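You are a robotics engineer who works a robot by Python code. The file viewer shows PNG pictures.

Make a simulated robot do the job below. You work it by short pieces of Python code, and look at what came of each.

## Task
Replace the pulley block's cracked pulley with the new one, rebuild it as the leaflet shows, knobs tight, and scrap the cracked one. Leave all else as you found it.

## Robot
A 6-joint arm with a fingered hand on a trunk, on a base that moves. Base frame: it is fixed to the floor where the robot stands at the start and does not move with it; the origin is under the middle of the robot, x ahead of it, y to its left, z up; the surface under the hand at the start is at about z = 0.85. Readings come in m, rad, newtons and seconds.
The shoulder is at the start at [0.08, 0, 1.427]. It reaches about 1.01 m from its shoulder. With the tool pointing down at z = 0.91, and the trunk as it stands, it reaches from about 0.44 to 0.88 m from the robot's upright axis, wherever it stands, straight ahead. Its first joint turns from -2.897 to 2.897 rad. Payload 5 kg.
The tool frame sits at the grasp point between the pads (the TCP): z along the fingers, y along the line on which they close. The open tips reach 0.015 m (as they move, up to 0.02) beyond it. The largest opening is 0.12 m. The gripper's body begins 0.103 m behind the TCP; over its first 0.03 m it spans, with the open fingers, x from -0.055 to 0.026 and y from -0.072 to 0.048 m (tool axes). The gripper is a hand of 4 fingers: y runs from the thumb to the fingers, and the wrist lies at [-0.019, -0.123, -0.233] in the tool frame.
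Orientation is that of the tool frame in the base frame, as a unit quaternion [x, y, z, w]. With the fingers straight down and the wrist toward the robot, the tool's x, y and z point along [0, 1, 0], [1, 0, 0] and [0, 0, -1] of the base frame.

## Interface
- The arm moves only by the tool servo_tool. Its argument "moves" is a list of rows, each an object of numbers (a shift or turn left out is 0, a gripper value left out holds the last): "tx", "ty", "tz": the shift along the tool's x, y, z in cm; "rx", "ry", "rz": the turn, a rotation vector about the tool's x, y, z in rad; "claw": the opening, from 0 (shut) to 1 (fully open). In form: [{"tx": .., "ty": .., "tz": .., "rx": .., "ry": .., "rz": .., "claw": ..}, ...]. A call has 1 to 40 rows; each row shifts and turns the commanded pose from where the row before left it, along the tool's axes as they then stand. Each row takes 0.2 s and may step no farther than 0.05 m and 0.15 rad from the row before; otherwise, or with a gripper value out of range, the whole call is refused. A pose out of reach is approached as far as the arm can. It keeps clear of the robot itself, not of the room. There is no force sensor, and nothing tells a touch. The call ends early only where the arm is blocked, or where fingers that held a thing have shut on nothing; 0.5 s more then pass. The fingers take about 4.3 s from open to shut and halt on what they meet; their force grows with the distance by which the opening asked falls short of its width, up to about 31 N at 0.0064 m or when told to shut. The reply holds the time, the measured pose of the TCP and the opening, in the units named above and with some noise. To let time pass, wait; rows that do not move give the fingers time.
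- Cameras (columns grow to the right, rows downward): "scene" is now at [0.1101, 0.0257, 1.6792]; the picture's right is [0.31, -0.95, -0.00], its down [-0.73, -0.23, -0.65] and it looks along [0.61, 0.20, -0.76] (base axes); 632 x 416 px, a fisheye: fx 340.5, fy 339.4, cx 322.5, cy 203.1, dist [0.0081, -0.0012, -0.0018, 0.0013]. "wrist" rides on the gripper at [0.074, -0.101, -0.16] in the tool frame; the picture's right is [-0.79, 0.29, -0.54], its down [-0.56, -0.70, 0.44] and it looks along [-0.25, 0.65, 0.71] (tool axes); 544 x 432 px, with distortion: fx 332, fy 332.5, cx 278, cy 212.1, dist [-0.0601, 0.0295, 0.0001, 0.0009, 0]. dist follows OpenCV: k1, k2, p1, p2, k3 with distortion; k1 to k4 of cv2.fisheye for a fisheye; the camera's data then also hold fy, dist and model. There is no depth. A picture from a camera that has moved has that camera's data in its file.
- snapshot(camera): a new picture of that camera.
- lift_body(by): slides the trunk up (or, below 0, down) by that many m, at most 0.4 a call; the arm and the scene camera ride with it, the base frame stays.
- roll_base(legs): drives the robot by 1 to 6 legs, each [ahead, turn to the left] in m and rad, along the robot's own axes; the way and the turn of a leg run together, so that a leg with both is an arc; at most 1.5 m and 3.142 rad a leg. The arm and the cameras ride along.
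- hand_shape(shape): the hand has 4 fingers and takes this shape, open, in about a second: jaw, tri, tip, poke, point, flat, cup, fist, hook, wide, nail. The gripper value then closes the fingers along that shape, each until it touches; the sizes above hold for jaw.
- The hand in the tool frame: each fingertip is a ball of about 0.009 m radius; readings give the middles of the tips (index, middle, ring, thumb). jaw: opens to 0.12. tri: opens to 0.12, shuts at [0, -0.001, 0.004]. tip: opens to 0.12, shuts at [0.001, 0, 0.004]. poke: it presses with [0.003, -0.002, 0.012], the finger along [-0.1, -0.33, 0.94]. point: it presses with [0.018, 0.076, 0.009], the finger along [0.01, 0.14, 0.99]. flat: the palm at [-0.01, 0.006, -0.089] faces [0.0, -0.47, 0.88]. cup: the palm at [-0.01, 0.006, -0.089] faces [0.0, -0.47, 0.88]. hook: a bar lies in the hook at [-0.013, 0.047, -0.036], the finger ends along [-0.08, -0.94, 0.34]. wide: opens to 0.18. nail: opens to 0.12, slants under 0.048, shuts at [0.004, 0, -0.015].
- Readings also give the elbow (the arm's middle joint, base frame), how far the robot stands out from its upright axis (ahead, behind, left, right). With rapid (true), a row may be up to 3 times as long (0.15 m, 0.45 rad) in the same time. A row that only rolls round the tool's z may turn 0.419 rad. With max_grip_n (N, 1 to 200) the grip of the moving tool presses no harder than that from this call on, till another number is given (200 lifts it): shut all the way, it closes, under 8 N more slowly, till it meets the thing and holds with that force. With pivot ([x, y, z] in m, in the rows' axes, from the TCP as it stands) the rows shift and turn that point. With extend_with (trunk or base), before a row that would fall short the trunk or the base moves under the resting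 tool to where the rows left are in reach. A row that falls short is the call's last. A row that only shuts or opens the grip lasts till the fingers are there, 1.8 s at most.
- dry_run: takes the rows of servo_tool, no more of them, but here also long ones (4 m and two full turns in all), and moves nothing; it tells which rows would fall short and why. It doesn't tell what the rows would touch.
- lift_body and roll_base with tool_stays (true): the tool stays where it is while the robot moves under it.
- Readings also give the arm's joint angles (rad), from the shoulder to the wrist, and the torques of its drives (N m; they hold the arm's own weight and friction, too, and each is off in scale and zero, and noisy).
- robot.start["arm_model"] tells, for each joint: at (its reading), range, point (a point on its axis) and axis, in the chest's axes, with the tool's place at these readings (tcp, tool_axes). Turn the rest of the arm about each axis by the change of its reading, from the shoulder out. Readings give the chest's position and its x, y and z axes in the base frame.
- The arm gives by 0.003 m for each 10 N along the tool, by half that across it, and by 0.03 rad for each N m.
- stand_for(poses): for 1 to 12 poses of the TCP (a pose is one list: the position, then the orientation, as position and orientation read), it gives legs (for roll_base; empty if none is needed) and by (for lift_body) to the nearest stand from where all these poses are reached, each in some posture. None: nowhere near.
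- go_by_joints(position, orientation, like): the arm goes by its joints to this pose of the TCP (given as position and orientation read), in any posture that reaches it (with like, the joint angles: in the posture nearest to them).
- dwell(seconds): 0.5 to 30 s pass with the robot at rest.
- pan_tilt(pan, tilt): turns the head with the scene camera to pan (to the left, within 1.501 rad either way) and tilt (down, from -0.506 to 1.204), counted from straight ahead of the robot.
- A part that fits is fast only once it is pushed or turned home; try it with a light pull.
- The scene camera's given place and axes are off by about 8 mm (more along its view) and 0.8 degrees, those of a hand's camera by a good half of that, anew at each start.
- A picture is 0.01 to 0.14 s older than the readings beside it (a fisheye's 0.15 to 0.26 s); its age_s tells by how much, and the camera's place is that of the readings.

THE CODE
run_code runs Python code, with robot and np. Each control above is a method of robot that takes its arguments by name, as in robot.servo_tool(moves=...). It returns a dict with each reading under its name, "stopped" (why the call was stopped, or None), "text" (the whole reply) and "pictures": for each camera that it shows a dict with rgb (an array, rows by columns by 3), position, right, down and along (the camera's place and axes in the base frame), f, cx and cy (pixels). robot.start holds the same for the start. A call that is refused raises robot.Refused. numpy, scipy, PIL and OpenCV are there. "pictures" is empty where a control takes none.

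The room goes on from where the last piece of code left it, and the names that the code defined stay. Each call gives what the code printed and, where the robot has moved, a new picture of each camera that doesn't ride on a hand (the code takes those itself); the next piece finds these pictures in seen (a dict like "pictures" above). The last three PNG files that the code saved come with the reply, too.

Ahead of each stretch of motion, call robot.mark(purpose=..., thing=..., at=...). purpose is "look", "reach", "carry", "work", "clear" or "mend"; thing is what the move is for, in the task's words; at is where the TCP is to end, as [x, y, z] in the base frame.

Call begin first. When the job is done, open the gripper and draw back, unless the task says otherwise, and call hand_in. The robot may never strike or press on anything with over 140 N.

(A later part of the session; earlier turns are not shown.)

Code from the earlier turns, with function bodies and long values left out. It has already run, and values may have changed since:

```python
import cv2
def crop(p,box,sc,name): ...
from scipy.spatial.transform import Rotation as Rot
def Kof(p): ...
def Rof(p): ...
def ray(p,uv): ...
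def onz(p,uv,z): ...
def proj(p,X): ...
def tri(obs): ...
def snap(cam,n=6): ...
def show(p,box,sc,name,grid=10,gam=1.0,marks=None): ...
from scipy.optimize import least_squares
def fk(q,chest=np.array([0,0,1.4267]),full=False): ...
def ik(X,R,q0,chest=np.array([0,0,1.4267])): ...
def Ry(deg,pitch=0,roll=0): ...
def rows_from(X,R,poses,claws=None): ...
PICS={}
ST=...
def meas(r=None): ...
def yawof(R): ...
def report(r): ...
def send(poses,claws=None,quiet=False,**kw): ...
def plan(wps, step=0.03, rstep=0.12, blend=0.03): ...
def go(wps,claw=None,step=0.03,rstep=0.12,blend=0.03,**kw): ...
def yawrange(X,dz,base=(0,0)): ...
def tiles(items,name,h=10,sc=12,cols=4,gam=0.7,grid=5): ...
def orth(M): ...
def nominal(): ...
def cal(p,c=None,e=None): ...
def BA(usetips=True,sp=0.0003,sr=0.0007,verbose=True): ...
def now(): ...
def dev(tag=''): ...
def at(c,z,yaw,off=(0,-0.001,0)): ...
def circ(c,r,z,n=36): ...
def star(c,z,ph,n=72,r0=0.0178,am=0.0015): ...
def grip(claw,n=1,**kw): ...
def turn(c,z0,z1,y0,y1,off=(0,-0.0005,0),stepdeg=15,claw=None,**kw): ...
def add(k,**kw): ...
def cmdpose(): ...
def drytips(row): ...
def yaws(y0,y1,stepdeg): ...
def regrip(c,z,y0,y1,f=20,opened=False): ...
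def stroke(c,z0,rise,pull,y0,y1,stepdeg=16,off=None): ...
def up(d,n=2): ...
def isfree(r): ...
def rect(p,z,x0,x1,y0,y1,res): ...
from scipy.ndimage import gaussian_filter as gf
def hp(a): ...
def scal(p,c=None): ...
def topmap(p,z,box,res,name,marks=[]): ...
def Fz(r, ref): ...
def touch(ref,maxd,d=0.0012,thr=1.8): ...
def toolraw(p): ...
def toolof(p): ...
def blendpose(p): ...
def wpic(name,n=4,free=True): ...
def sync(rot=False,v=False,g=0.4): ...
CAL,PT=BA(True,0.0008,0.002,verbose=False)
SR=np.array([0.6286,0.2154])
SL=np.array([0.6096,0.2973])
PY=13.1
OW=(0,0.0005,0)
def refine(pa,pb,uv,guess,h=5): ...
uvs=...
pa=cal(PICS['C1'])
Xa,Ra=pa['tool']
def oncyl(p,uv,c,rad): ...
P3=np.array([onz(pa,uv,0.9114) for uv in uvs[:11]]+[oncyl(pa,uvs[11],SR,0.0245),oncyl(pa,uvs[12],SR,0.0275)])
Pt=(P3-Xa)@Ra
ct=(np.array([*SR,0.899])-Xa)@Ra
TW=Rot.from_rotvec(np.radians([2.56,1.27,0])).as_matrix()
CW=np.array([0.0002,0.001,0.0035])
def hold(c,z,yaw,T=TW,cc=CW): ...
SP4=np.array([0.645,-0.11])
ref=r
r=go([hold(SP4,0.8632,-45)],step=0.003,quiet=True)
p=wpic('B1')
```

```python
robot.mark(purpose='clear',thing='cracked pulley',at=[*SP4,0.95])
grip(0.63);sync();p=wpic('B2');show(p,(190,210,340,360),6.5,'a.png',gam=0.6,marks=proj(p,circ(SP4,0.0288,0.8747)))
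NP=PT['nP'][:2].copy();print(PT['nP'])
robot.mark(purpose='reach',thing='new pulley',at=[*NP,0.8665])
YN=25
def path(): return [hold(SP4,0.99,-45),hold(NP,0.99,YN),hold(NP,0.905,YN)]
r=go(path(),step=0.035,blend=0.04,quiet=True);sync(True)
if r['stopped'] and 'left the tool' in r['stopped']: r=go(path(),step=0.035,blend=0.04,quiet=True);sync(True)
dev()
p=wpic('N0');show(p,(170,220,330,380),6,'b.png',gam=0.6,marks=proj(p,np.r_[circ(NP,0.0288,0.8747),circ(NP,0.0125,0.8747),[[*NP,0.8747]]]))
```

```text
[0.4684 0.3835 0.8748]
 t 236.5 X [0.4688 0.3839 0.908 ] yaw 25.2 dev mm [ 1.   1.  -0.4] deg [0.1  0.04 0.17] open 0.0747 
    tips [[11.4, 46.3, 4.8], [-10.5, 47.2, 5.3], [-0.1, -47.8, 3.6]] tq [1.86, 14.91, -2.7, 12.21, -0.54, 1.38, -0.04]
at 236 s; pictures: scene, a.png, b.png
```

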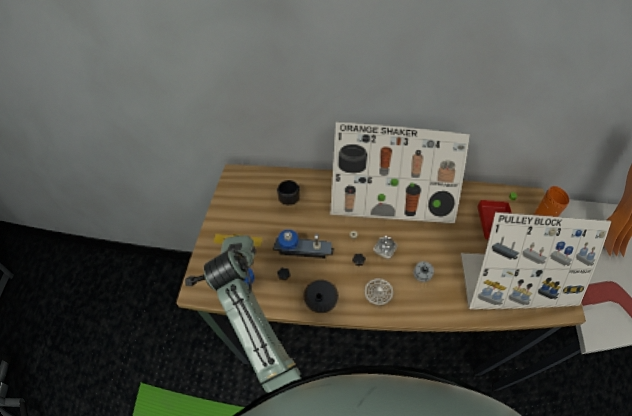

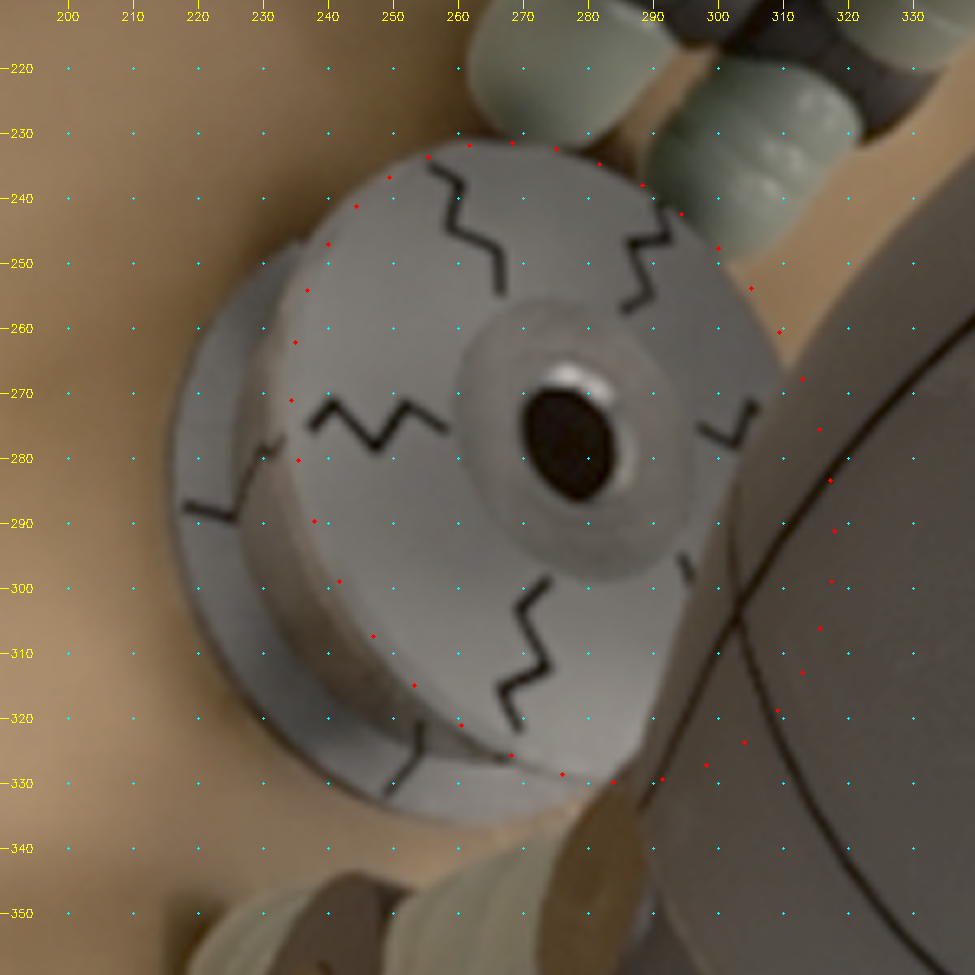

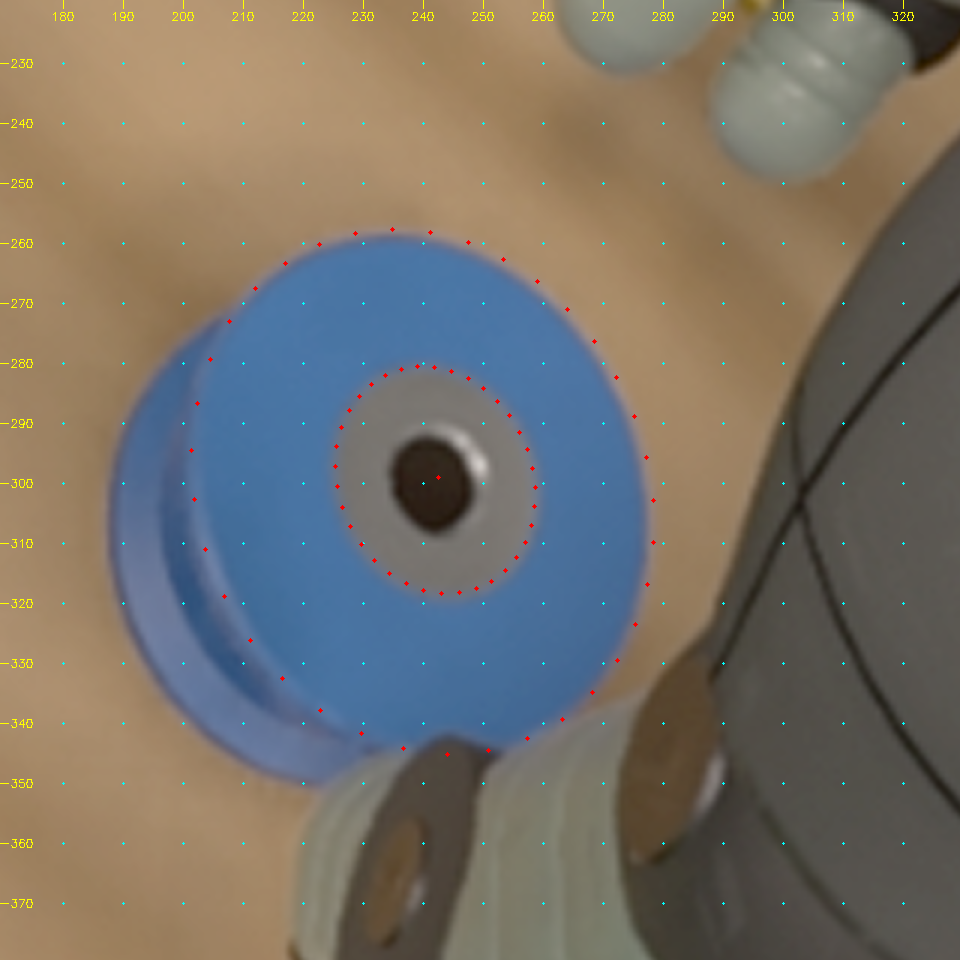

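```python
r=go([hold(NP,0.864,YN)],step=0.011,quiet=True);sync();ref=r;dev()
p=wpic('N1');show(p,(190,210,340,360),6.5,'a.png',gam=0.6,marks=proj(p,np.r_[circ(NP,0.0288,0.8747),circ(NP,0.0125,0.8747)]))
r=grip(0.0,max_grip_n=14);sync();dev('closed');print(Fz(r,ref))
p=wpic('N2');show(p,(190,210,340,360),6.5,'b.png',gam=0.6,marks=proj(p,np.r_[circ(NP,0.0288,0.8747),circ(NP,0.0125,0.8747)]))
if 0.038<r['opening']<0.05:
    robot.mark(purpose='carry',thing='new pulley onto the stud',at=[*SR,0.903])
    r=go([hold(NP,0.985,YN),hold(SR,0.985,PY),hold(SR,0.957,PY)],step=0.022,blend=0.025,quiet=True);sync(True);dev()
    p=wpic('N3');show(p,(190,210,340,360),6.5,'c.png',gam=0.6,marks=proj(p,np.r_[circ(SR,0.0288,0.9695),circ(SR,0.0125,0.9695),circ(SR,0.0115,0.8864,24)]))
```

```text
t 237.8 X [0.467  0.3809 0.868 ] yaw 25.2 dev mm [-0.5 -2.   0.5] deg [0.02 0.18 0.16] open 0.0747 
    tips [[11.4, 46.3, 4.8], [-10.5, 47.2, 5.3], [-0.1, -47.8, 3.6]] tq [1.9, 15.06, -2.7, 12.62, -0.61, 1.41, -0.07] 
closed t 239.7 X [0.4673 0.381  0.8681] yaw 25.2 dev mm [-0.4 -1.9  0.6] deg [0.07 0.16 0.17] open 0.0441 
    tips [[11.4, 30.0, 4.5], [-10.9, 30.2, 5.4], [0.2, -33.2, 3.1]] tq [1.53, 14.84, -2.45, 12.81, -0.67, 1.46, -0.03] 
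[ 0.3666  0.1709 -0.5112]
 t 243.9 X [0.6293 0.2136 0.9595] yaw 12.9 dev mm [ 1.8 -1.4 -0.9] deg [-0.05 -0.08 -0.18] open 0.0436 
    tips [[11.6, 28.9, 3.8], [-11.1, 28.7, 5.2], [0.9, -33.1, 3.2]] tq [1.62, 17.55, -2.41, 12.98, -0.31, 1.62, -0.03]
at 244 s; pictures: scene, a.png, b.png, c.png
```

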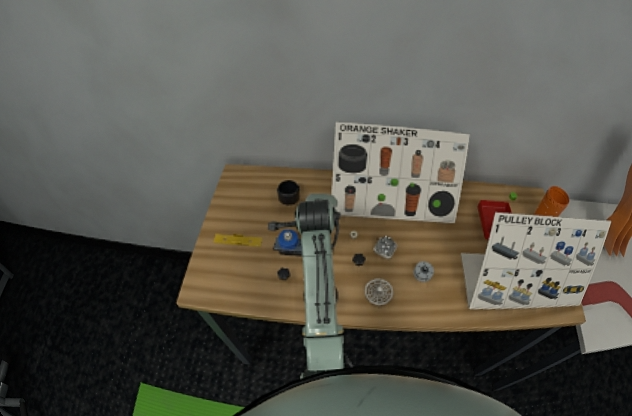

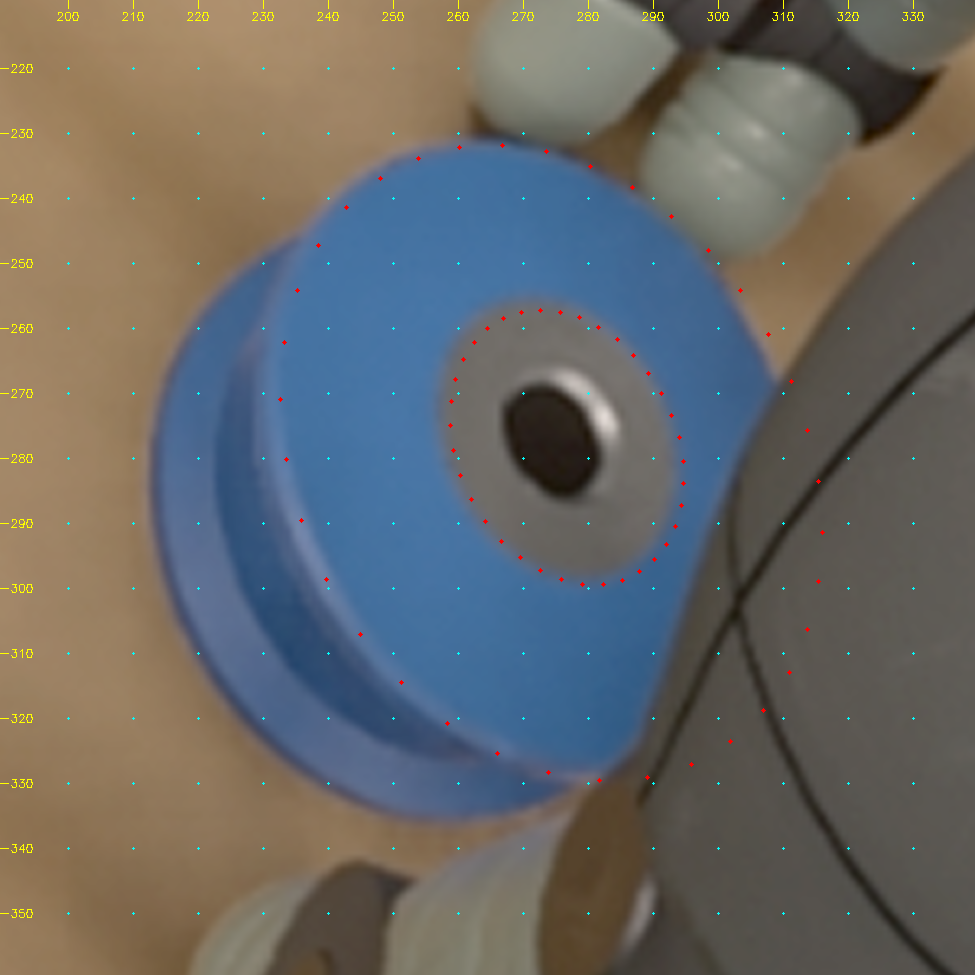

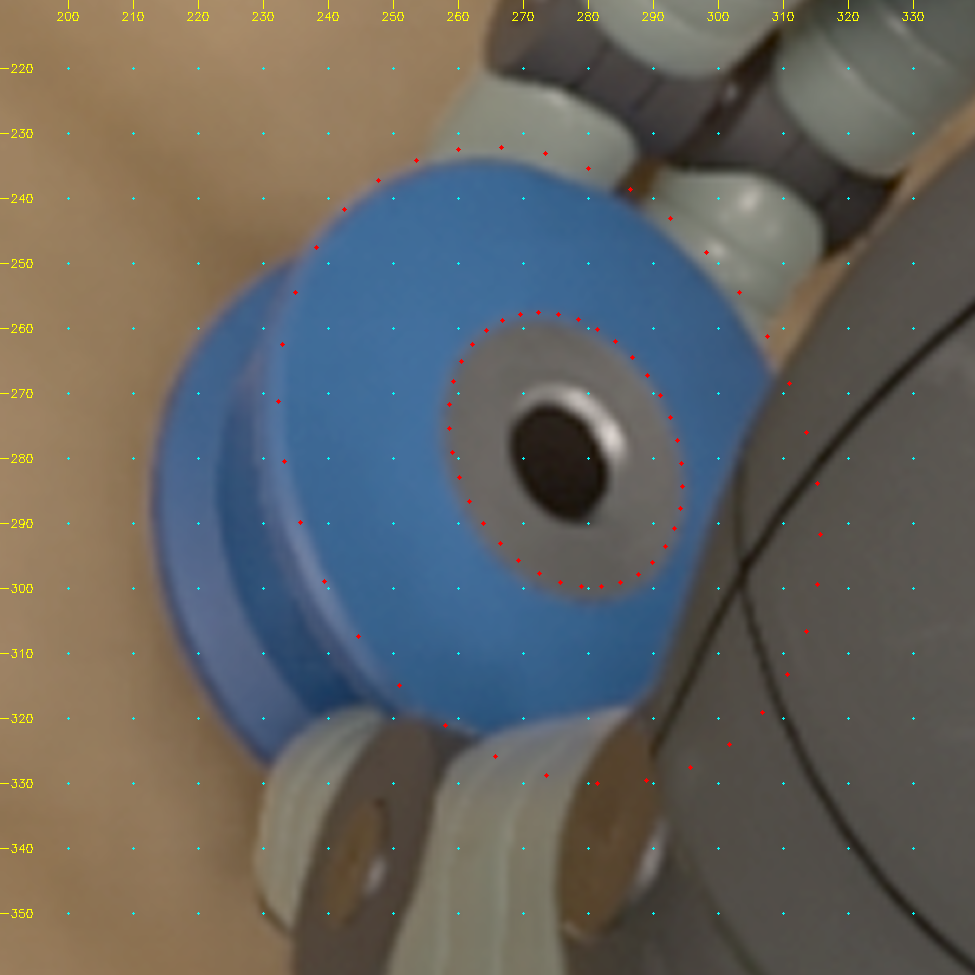

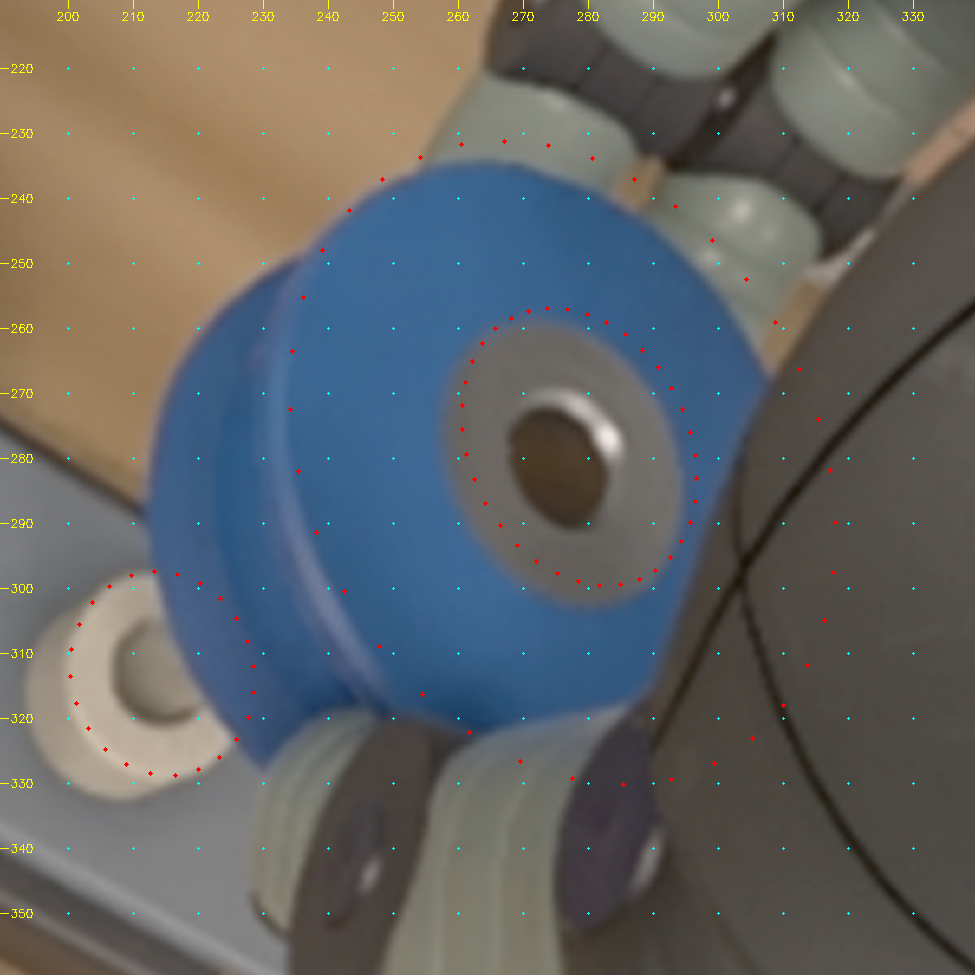

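```python
from scipy.ndimage import map_coordinates
def edgepts(p,uv,nrm,w=3.5):
    im=gf(p['rgb'].astype(float),(0.5,0.5,0));ts=np.arange(-w,w+.01,0.25);out=[];st=[]
    for q,n in zip(uv,nrm):
        pts=q+ts[:,None]*n;v=np.stack([map_coordinates(im[...,c],[pts[:,1],pts[:,0]],order=1) for c in range(3)],1)
        g=gf(np.linalg.norm(np.gradient(v,axis=0),axis=1),1.5);i=np.argmax(g)
        lo_,hi_=max(0,i-4),min(len(g),i+5);ww=np.maximum(g[lo_:hi_]-0.5*g[i],0);out.append(q+n*(ww@ts[lo_:hi_]/ww.sum()));st.append(g[i])
    return np.array(out),np.array(st)
def ring3(c,Rw,r,h,a): return c+np.c_[r*np.cos(a),r*np.sin(a),np.full(len(a),h)]@Rw.T
def getedges(p,c,Rw,r,h,arc,w=3.5):
    a=np.linspace(0,2*np.pi,90,endpoint=False);uv=proj(p,ring3(c,Rw,r,h,a));t=proj(p,ring3(c,Rw,r,h,a+1e-3))-uv
    n=np.c_[t[:,1],-t[:,0]];n/=np.linalg.norm(n,axis=1)[:,None];m=np.array([arc(*q) for q in uv])
    return edgepts(p,uv[m],n[m],w)[0]
def radres(p,E,c,Rw,r,h):
    n=Rw[:,2];c2=c+n*h;d=ray(p,E);o=p['position'];X=o+d*(((c2-o)@n)/(d@n))[:,None];return (np.linalg.norm(X-c2,axis=1)-r)*1000
def fitrings(p,c0,rings,tilt=True,zsd=0.001,w=3.5,tsd=0.05):
    v=np.zeros(5)
    for it in range(3):
        Rw=Rot.from_rotvec([v[3],v[4],0]).as_matrix()
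        Es=[getedges(p,c0+v[:3],Rw,r,h,arc,w if it==0 else 1.75) for r,h,arc in rings]
        def f(v):
            Rw=Rot.from_rotvec([v[3],v[4],0]).as_matrix()
            return np.r_[np.concatenate([radres(p,E,c0+v[:3],Rw,r,h)/0.3 for E,(r,h,arc) in zip(Es,rings)]),v[2]/zsd,v[3:]/(tsd if tilt else 1e-5)]
        v=least_squares(f,v,x_scale=0.001,loss='soft_l1').x
    Rw=Rot.from_rotvec([v[3],v[4],0]).as_matrix()
    rs=[radres(p,E,c0+v[:3],Rw,r,h) for E,(r,h,arc) in zip(Es,rings)]
    print(' fit',c0+v[:3],'tilt',np.degrees(v[3:]).round(2),'res',[(round(np.median(x),2),round(x.std(),2)) for x in rs])
    return c0+v[:3],Rw,np.vstack(Es)
ALL=lambda u,v:True
RG=[(0.01275,0.0125,ALL),(0.0288,0.0118,lambda u,v:v<262 and u>243),(0.0288,-0.0118,lambda u,v:u<229 and 255<v<318)]
for k,c0,t in [('N1',[*NP,0.8622],False),('N1',[*NP,0.8622],True),('N2',[*NP,0.8622],True),('C1',[*SR,0.899],True),('C4',[*SR,0.9565],True),('N3',[*SR,0.957],True)]:
    p=cal(PICS[k]);print(k);c,Rw,E=fitrings(p,np.array(c0),RG,t);X,R=p['tool'];print('   in tool',(R.T@(c-X)*1000).round(2),'bottom',c-Rw[:,2]*0.0125)
show(p,(190,210,340,360),6.5,'a.png',gam=0.6,marks=E)
show(cal(PICS['C4']),(0,100,340,432),3,'b.png',gam=0.6,grid=20)
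show(p,(0,100,340,432),3,'c.png',gam=0.6,grid=20)
```

```text
N1
 fit [0.4695 0.3843 0.8605] tilt [-0. -0.] res [(np.float64(0.16), np.float64(0.08)), (np.float64(-0.02), np.float64(0.17)), (np.float64(-0.33), np.float64(0.17))]
   in tool [0.97 2.46 7.27] bottom [0.4695 0.3843 0.848 ]
N1
 fit [0.4697 0.3843 0.8604] tilt [-0.24 -0.5 ] res [(np.float64(0.14), np.float64(0.08)), (np.float64(-0.06), np.float64(0.22)), (np.float64(-0.22), np.float64(0.18))]
   in tool [0.84 2.61 7.45] bottom [0.4698 0.3842 0.8479]
N2
 fit [0.468  0.3828 0.8618] tilt [-0.83 -0.19] res [(np.float64(0.13), np.float64(0.08)), (np.float64(-0.02), np.float64(0.24)), (np.float64(-0.16), np.float64(0.22))]
   in tool [0.18 0.24 6.01] bottom [0.468  0.3826 0.8493]
C1
 fit [0.6282 0.2147 0.8971] tilt [-0.62 -0.19] res [(np.float64(0.11), np.float64(0.37)), (np.float64(-0.22), np.float64(0.36)), (np.float64(-0.07), np.float64(0.31))]
   in tool [-0.37 -0.55  6.77] bottom [0.6282 0.2146 0.8846]
C4
 fit [0.6283 0.215  0.9563] tilt [-0.75  2.78] res [(np.float64(0.04), np.float64(0.39)), (np.float64(-0.28), np.float64(0.58)), (np.float64(-0.08), np.float64(0.51))]
   in tool [-0.07 -0.32  3.94] bottom [0.6277 0.2148 0.9438]
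N3
 fit [0.6279 0.2151 0.9546] tilt [-0.08  0.24] res [(np.float64(0.14), np.float64(0.1)), (np.float64(-0.14), np.float64(0.24)), (np.float64(-0.18), np.float64(0.31))]
   in tool [ 0.55 -0.53  5.48] bottom [0.6278 0.2151 0.9421]
at 244 s; pictures: a.png, b.png, c.png
```

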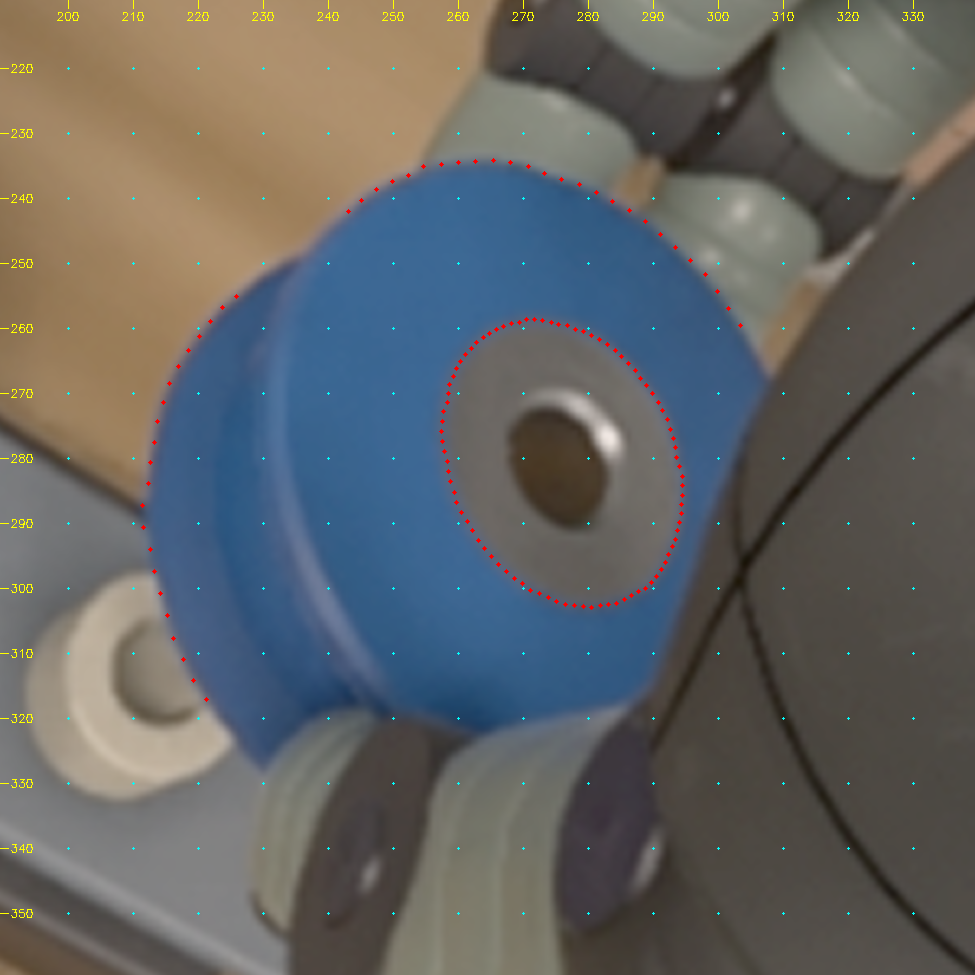

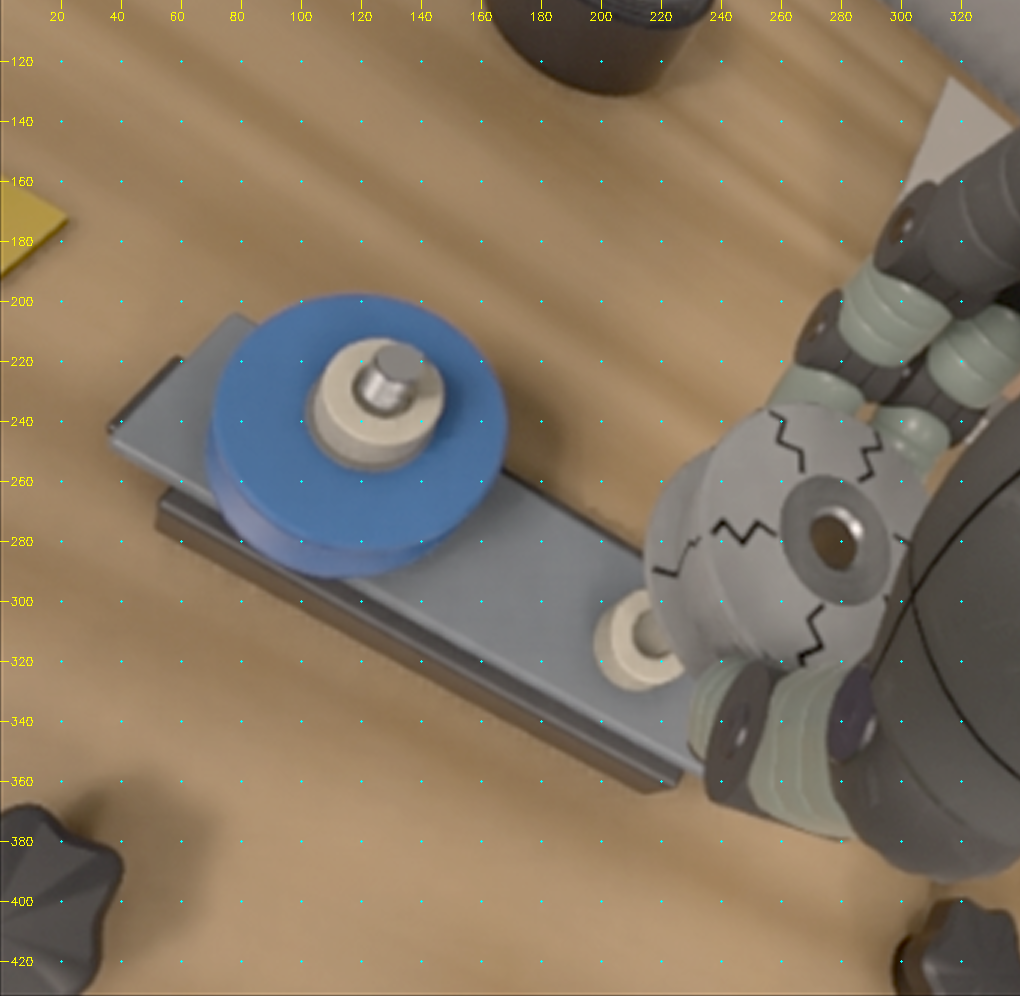

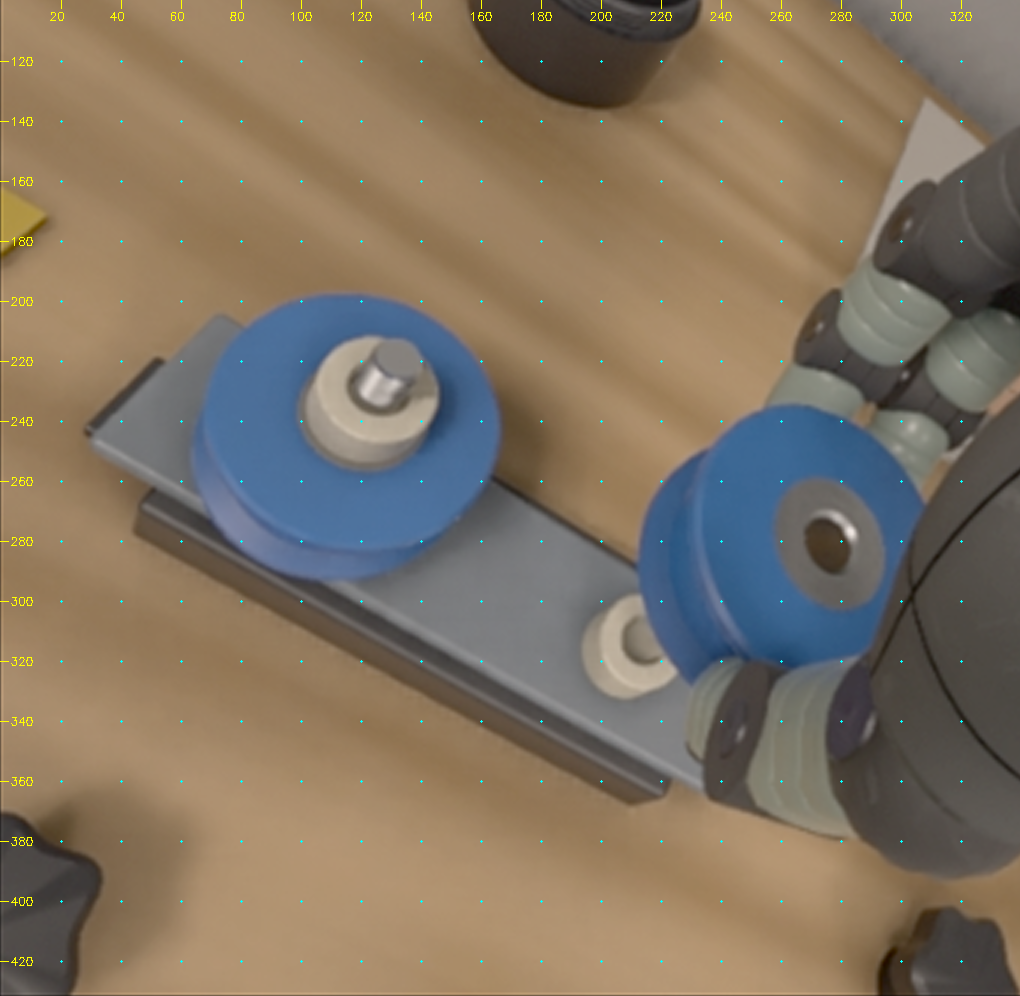

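```python
def leftmark(p):
    a,_,E1=fitrings(p,np.array([*SL,0.923]),[(0.0115,0,lambda u,v:True)],False,1e-6,2.5)
    b,_,E2=fitrings(p,np.array([*SL,0.9107]),[(0.0288,0,lambda u,v:True)],False,1e-6,2.5)
    return a,b,np.r_[E1,E2]
for k in ['C4','N3']:
    p=cal(PICS[k]);print(k)
    u0,v0=proj(p,[*SR,0.8864])
    a,_,E=fitrings(p,np.array([*SR,0.8864]),[(0.0118,-0.0005,lambda u,v:(v<v0-12 and u0-8<u<u0-3) or (v>v0+10 and u0<u<u0+9)),(0.0118,-0.0115,lambda u,v:u<u0-15 or v>v0+16)],False,1e-6,2.5)
    a,b,E2=leftmark(p)
    show(p,(60,190,240,340),5.5,'a.png' if k=='C4' else 'b.png',gam=0.6,marks=np.r_[E,E2,[proj(p,[*SL,0.9365])]])
```

```text
C4
 fit [0.6285 0.2155 0.8864] tilt [ 0. -0.] res [(np.float64(-0.2), np.float64(0.21)), (np.float64(-0.06), np.float64(0.32))]
 fit [0.6094 0.2975 0.923 ] tilt [ 0. -0.] res [(np.float64(0.14), np.float64(0.16))]
 fit [0.6089 0.2975 0.9107] tilt [ 0. -0.] res [(np.float64(0.13), np.float64(0.24))]
N3
 fit [0.6285 0.2154 0.8864] tilt [ 0. -0.] res [(np.float64(-0.22), np.float64(0.24)), (np.float64(-0.06), np.float64(0.22))]
 fit [0.6094 0.2972 0.923 ] tilt [ 0. -0.] res [(np.float64(0.12), np.float64(0.26))]
 fit [0.6088 0.2972 0.9107] tilt [ 0. -0.] res [(np.float64(0.0), np.float64(0.22))]
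at 244 s; pictures: a.png, b.png
```

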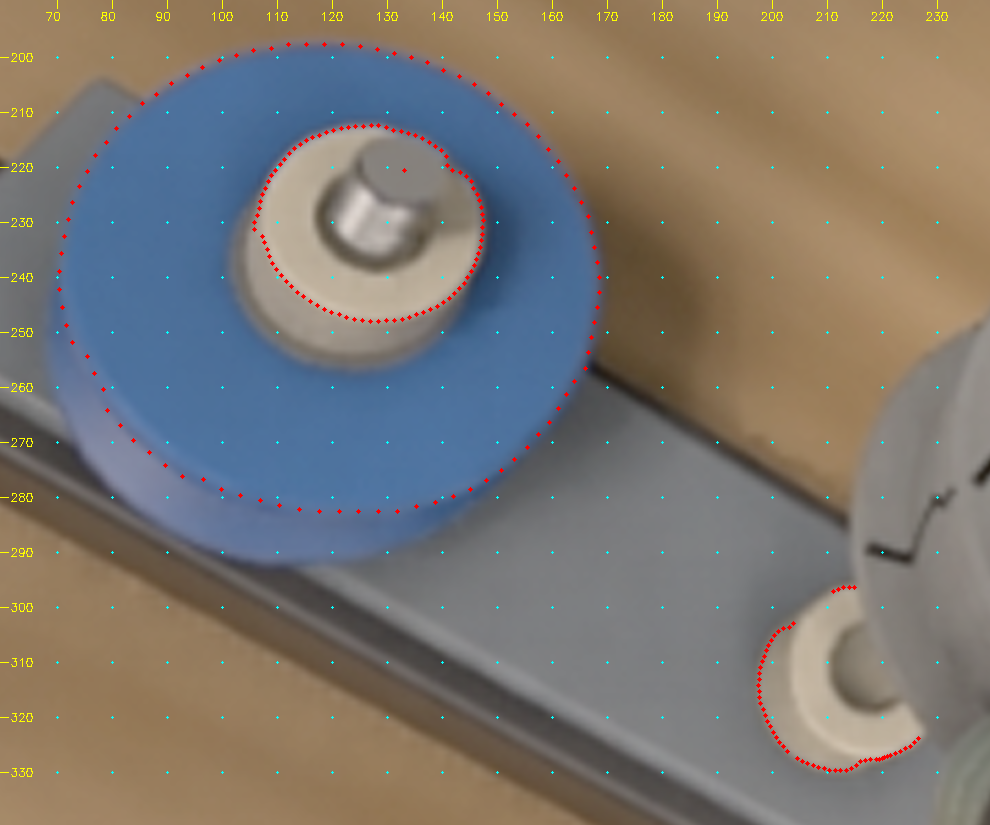

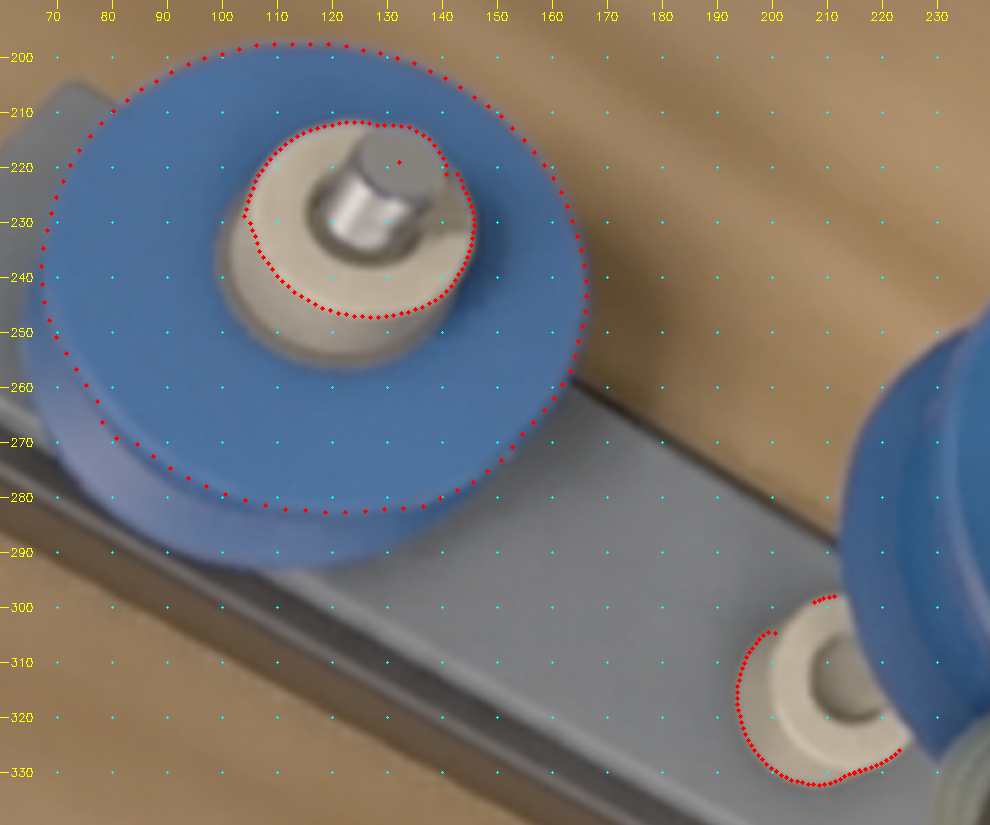

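```python
def shift(d,n=2,lead=True):
    X=ST['X'].copy();d=np.array(d,float)
    ps=[(X+np.r_[d[:2]*(1 if lead else (i+1)/n),d[2]*(i+1)/n],ST['R']) for i in range(n)]
    r=send(ps,quiet=True);sync();return r
ref=ST['last'];zs=ST['X'][2]
r=shift([0.001,0.0001,-0.011],5);F=Fz(r,ref);dev();print(F)
p=wpic('N4');show(p,(190,210,340,360),6.5,'a.png',gam=0.6)
if F[2]<3 and not r['stopped']:
    r=shift([0,0,-0.006],3);F=Fz(r,ref);dev();print(F)
if F[2]<3 and not r['stopped']:
    r=shift([0,0,-0.018],5);F=Fz(r,ref);dev();print(F)
    p=wpic('N5');show(p,(190,210,340,360),6.5,'b.png',gam=0.6)
```

```text
t 245.2 X [0.6299 0.2142 0.9494] yaw 12.9 dev mm [ 1.4 -0.7  0. ] deg [-0.03 -0.13 -0.19] open 0.0436 
    tips [[11.6, 28.9, 3.8], [-11.1, 28.7, 5.2], [0.9, -33.1, 3.2]] tq [1.4, 17.33, -2.72, 12.88, -0.31, 1.56, -0.01] 
[ 0.2127 -0.0605  0.167 ]
 t 246.1 X [0.6291 0.2141 0.9431] yaw 12.9 dev mm [ 0.6 -0.7 -0.2] deg [-0.16 -0.03 -0.18] open 0.0432 
    tips [[11.6, 28.9, 3.8], [-11.1, 28.7, 5.2], [0.9, -33.1, 3.2]] tq [1.34, 17.22, -2.6, 12.79, -0.23, 1.53, -0.03] 
[ 0.3519 -0.2404  0.3259]
 t 247.4 X [0.63   0.2138 0.9253] yaw 12.9 dev mm [ 1.5 -0.9 -0.1] deg [-0.1  -0.13 -0.2 ] open 0.0432 
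    tips [[11.6, 28.9, 3.8], [-11.1, 28.7, 5.2], [0.9, -33.1, 3.2]] tq [0.64, 16.24, -2.59, 12.7, 0.01, 1.23, 0.01] 
[ 2.4171 -0.5686 -0.0658]
at 247 s; pictures: scene, a.png, b.png
```

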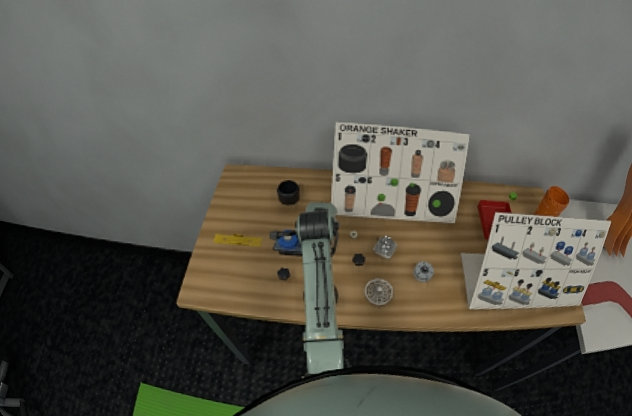

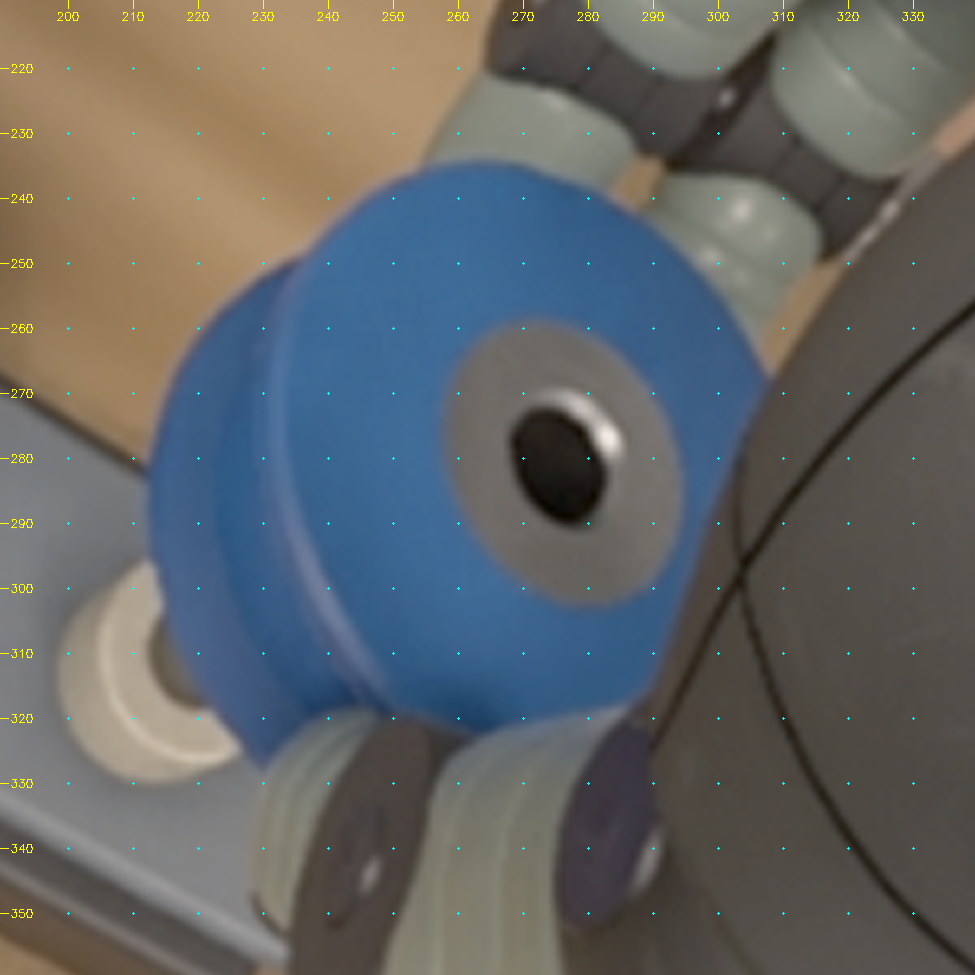

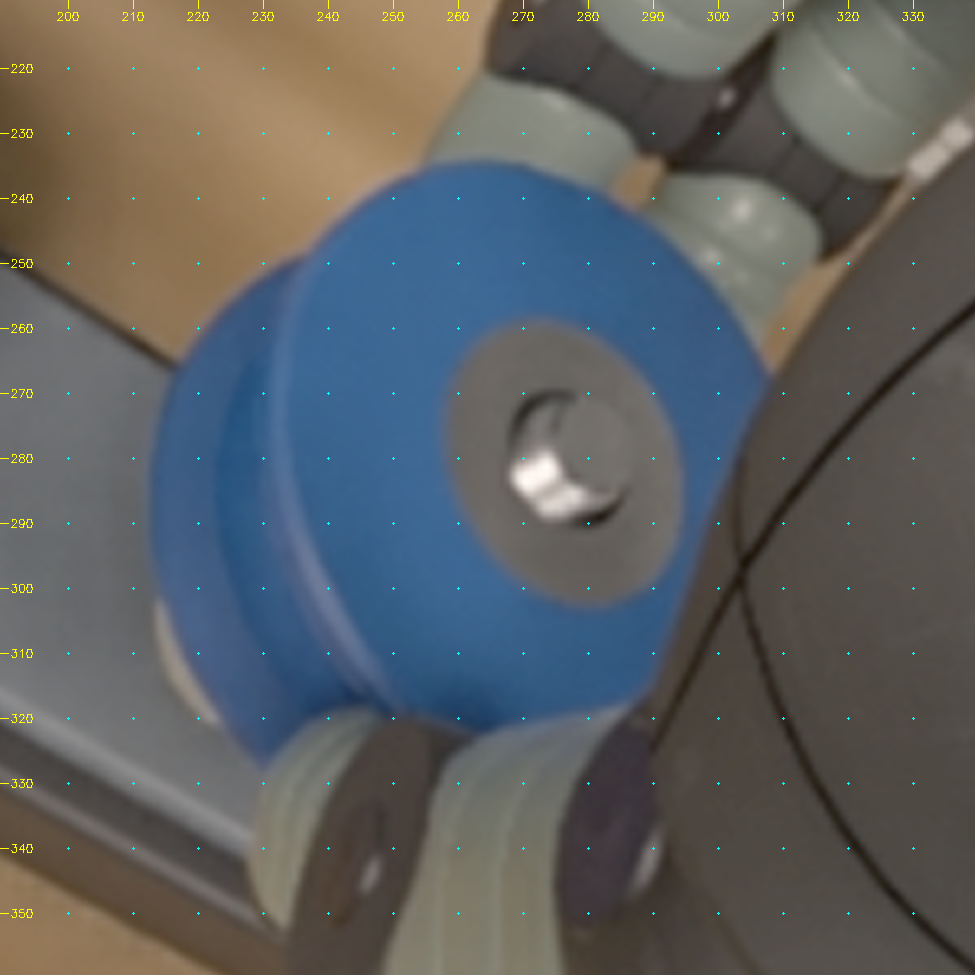

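```python
r=shift([0.0002,0,0.906-ST['X'][2]],5);F=Fz(r,ref);dev();print(F);ref=r
r=shift([0,0,0.9022-ST['X'][2]],2);F=Fz(r,ref);dev();print(F)
if F[2]<2.5: touch(ref,0.0036,thr=2.5)
p=wpic('N6',free=False);show(p,(190,210,340,360),6.5,'b.png',gam=0.6,marks=proj(p,np.r_[circ(SR,0.0288,0.9107),circ(SR,0.0128,0.9114),[[*SR,0.9365]]]))
```

```text
t 248.7 X [0.628  0.2145 0.9064] yaw 12.9 dev mm [-0.5 -0.2  0.7] deg [-0.15 -0.07 -0.18] open 0.0432 
    tips [[11.6, 28.9, 3.8], [-11.1, 28.7, 5.2], [0.2, -33.3, 2.1]] tq [0.84, 15.52, -2.47, 12.46, 0.05, 1.13, 0.04] 
[ 2.8473 -0.4499  0.295 ]
 t 249.4 X [0.6298 0.2143 0.9043] yaw 13.0 dev mm [ 1.3 -0.3  2.1] deg [-0.06 -0.18 -0.1 ] open 0.0432 
    tips [[11.6, 28.9, 3.8], [-11.1, 28.7, 5.2], [0.2, -33.3, 2.1]] tq [0.91, 14.49, -2.38, 11.41, -0.18, 0.81, -0.05] 
[-0.319   0.6628  2.1131]
z 0.9009 F [-2.1  0.1  4.4]
at 250 s; pictures: scene, b.png
```

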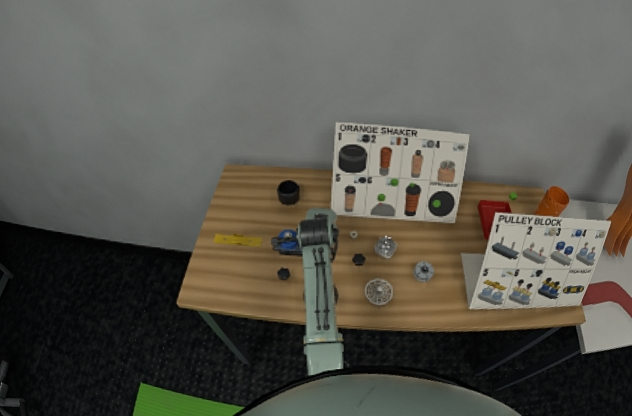

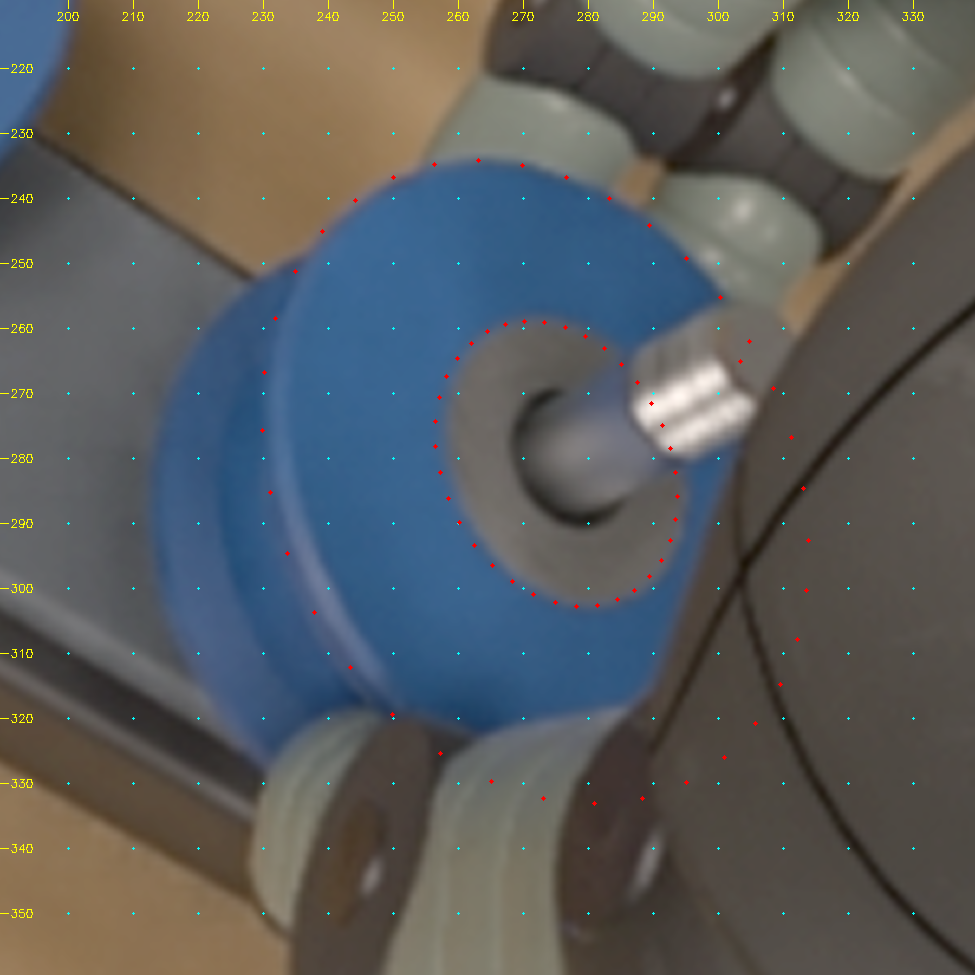

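```python
robot.mark(purpose='clear',thing='new pulley',at=[*SR,0.97])
grip(0.63);sync()
p=cal(PICS['S8']);c,_,E=fitrings(p,np.array([0.7135,0.1235,0.8612]),[(0.0116,0,ALL)],False,1e-6,2.5);SPC=c[:2].copy();X,R=p['tool'];print(R.T@(c-X))
TS=Rot.from_rotvec(np.radians([1.6,1.0,0])).as_matrix();CS=np.array([0.0002,0.0018,0.0045])
hs=lambda c,z,yaw=PY:hold(c,z,yaw,TS,CS)   # z = top of the spacer
robot.mark(purpose='reach',thing='upper spacer',at=[*SPC,0.866])
ps=plan([hold(SR,0.972,PY),hs(SPC,0.96),hs(SPC,0.885)],step=0.022,blend=0.025)
r=send(ps,[None]*3+[0.32]*(len(ps)-3),quiet=True);sync(True);dev()
p=wpic('T0');c,_,E=fitrings(p,np.array([*SPC,0.8612]),[(0.0116,0,ALL)],False,1e-6,3)
show(p,(210,230,330,350),8,'a.png',gam=0.6,marks=np.r_[E,proj(p,circ(SPC,0.0116,0.8612,8))])
```

```text
fit [0.714  0.1237 0.8612] tilt [0. 0.] res [(np.float64(-0.1), np.float64(0.13))]
[0.0014 0.0034 0.0042]
 t 254.6 X [0.712  0.1223 0.8896] yaw 13.0 dev mm [-0.  -0.6  0.2] deg [-0.17 -0.04 -0.08] open 0.0383 
    tips [[11.0, 27.8, 4.4], [-10.6, 28.0, 4.4], [0.5, -28.6, 3.5]] tq [1.12, 20.47, -2.34, 12.72, -0.02, 1.49, 0.02] 
 fit [0.7146 0.1239 0.8612] tilt [0. 0.] res [(np.float64(-0.16), np.float64(0.2))]
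at 255 s; pictures: scene, a.png
```

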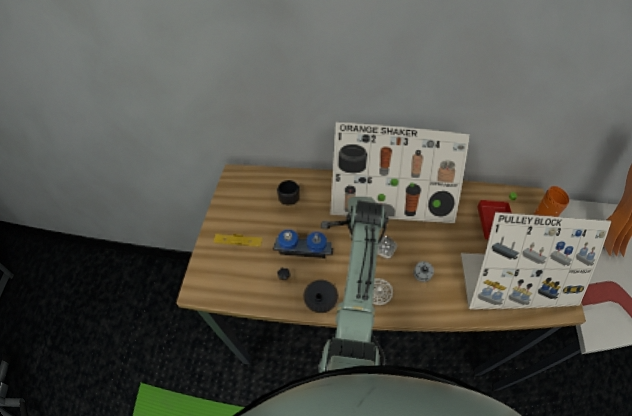

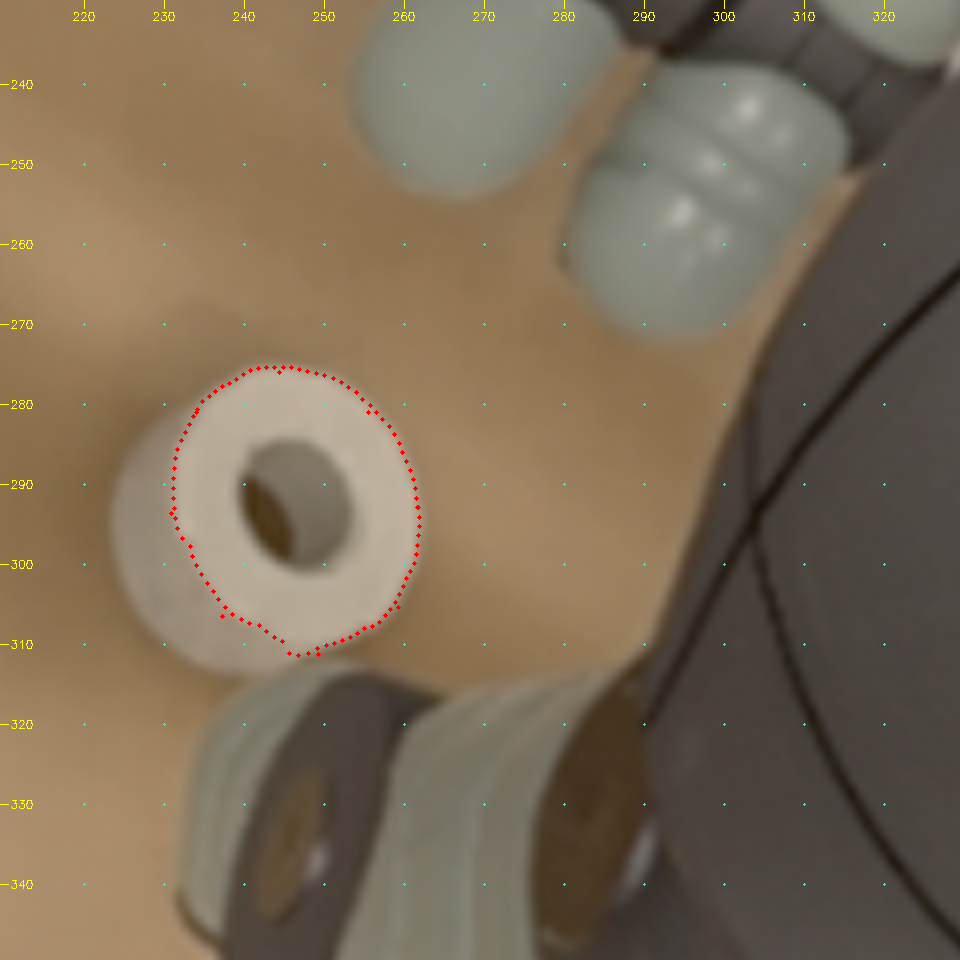

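```python
SPC=np.array([0.7143,0.1239]);ref=ST['last']
r=go([hs(SPC,0.8612)],step=0.008,quiet=True);sync();dev();print(Fz(r,ref))
p=wpic('T1');show(p,(210,230,330,350),8,'a.png',gam=0.6,marks=proj(p,circ(SPC,0.0116,0.8612,24)))
r=grip(0.0,max_grip_n=10);sync();dev('closed')
p=wpic('T2');show(p,(210,230,330,350),8,'b.png',gam=0.6,marks=proj(p,circ(SPC,0.0116,0.8612,24)))
```

```text
t 255.7 X [0.7129 0.1237 0.866 ] yaw 13.0 dev mm [0.6 0.5 0.4] deg [-0.   -0.08 -0.07] open 0.0383 
    tips [[11.0, 27.8, 4.4], [-10.6, 28.0, 4.4], [0.5, -28.6, 3.5]] tq [1.37, 20.18, -2.58, 11.67, 0.06, 1.42, -0.08] 
[-1.5554 -0.3896  2.7382]
closed t 257.6 X [0.7125 0.1236 0.8659] yaw 13.0 dev mm [0.3 0.4 0.3] deg [-0.02 -0.04 -0.07] open 0.0111 
    tips [[11.8, 15.2, 5.0], [-12.2, 15.3, 5.3], [-0.4, -16.6, 3.7]] tq [1.46, 19.91, -2.46, 12.03, -0.03, 1.32, -0.04]
at 258 s; pictures: scene, a.png, b.png
```

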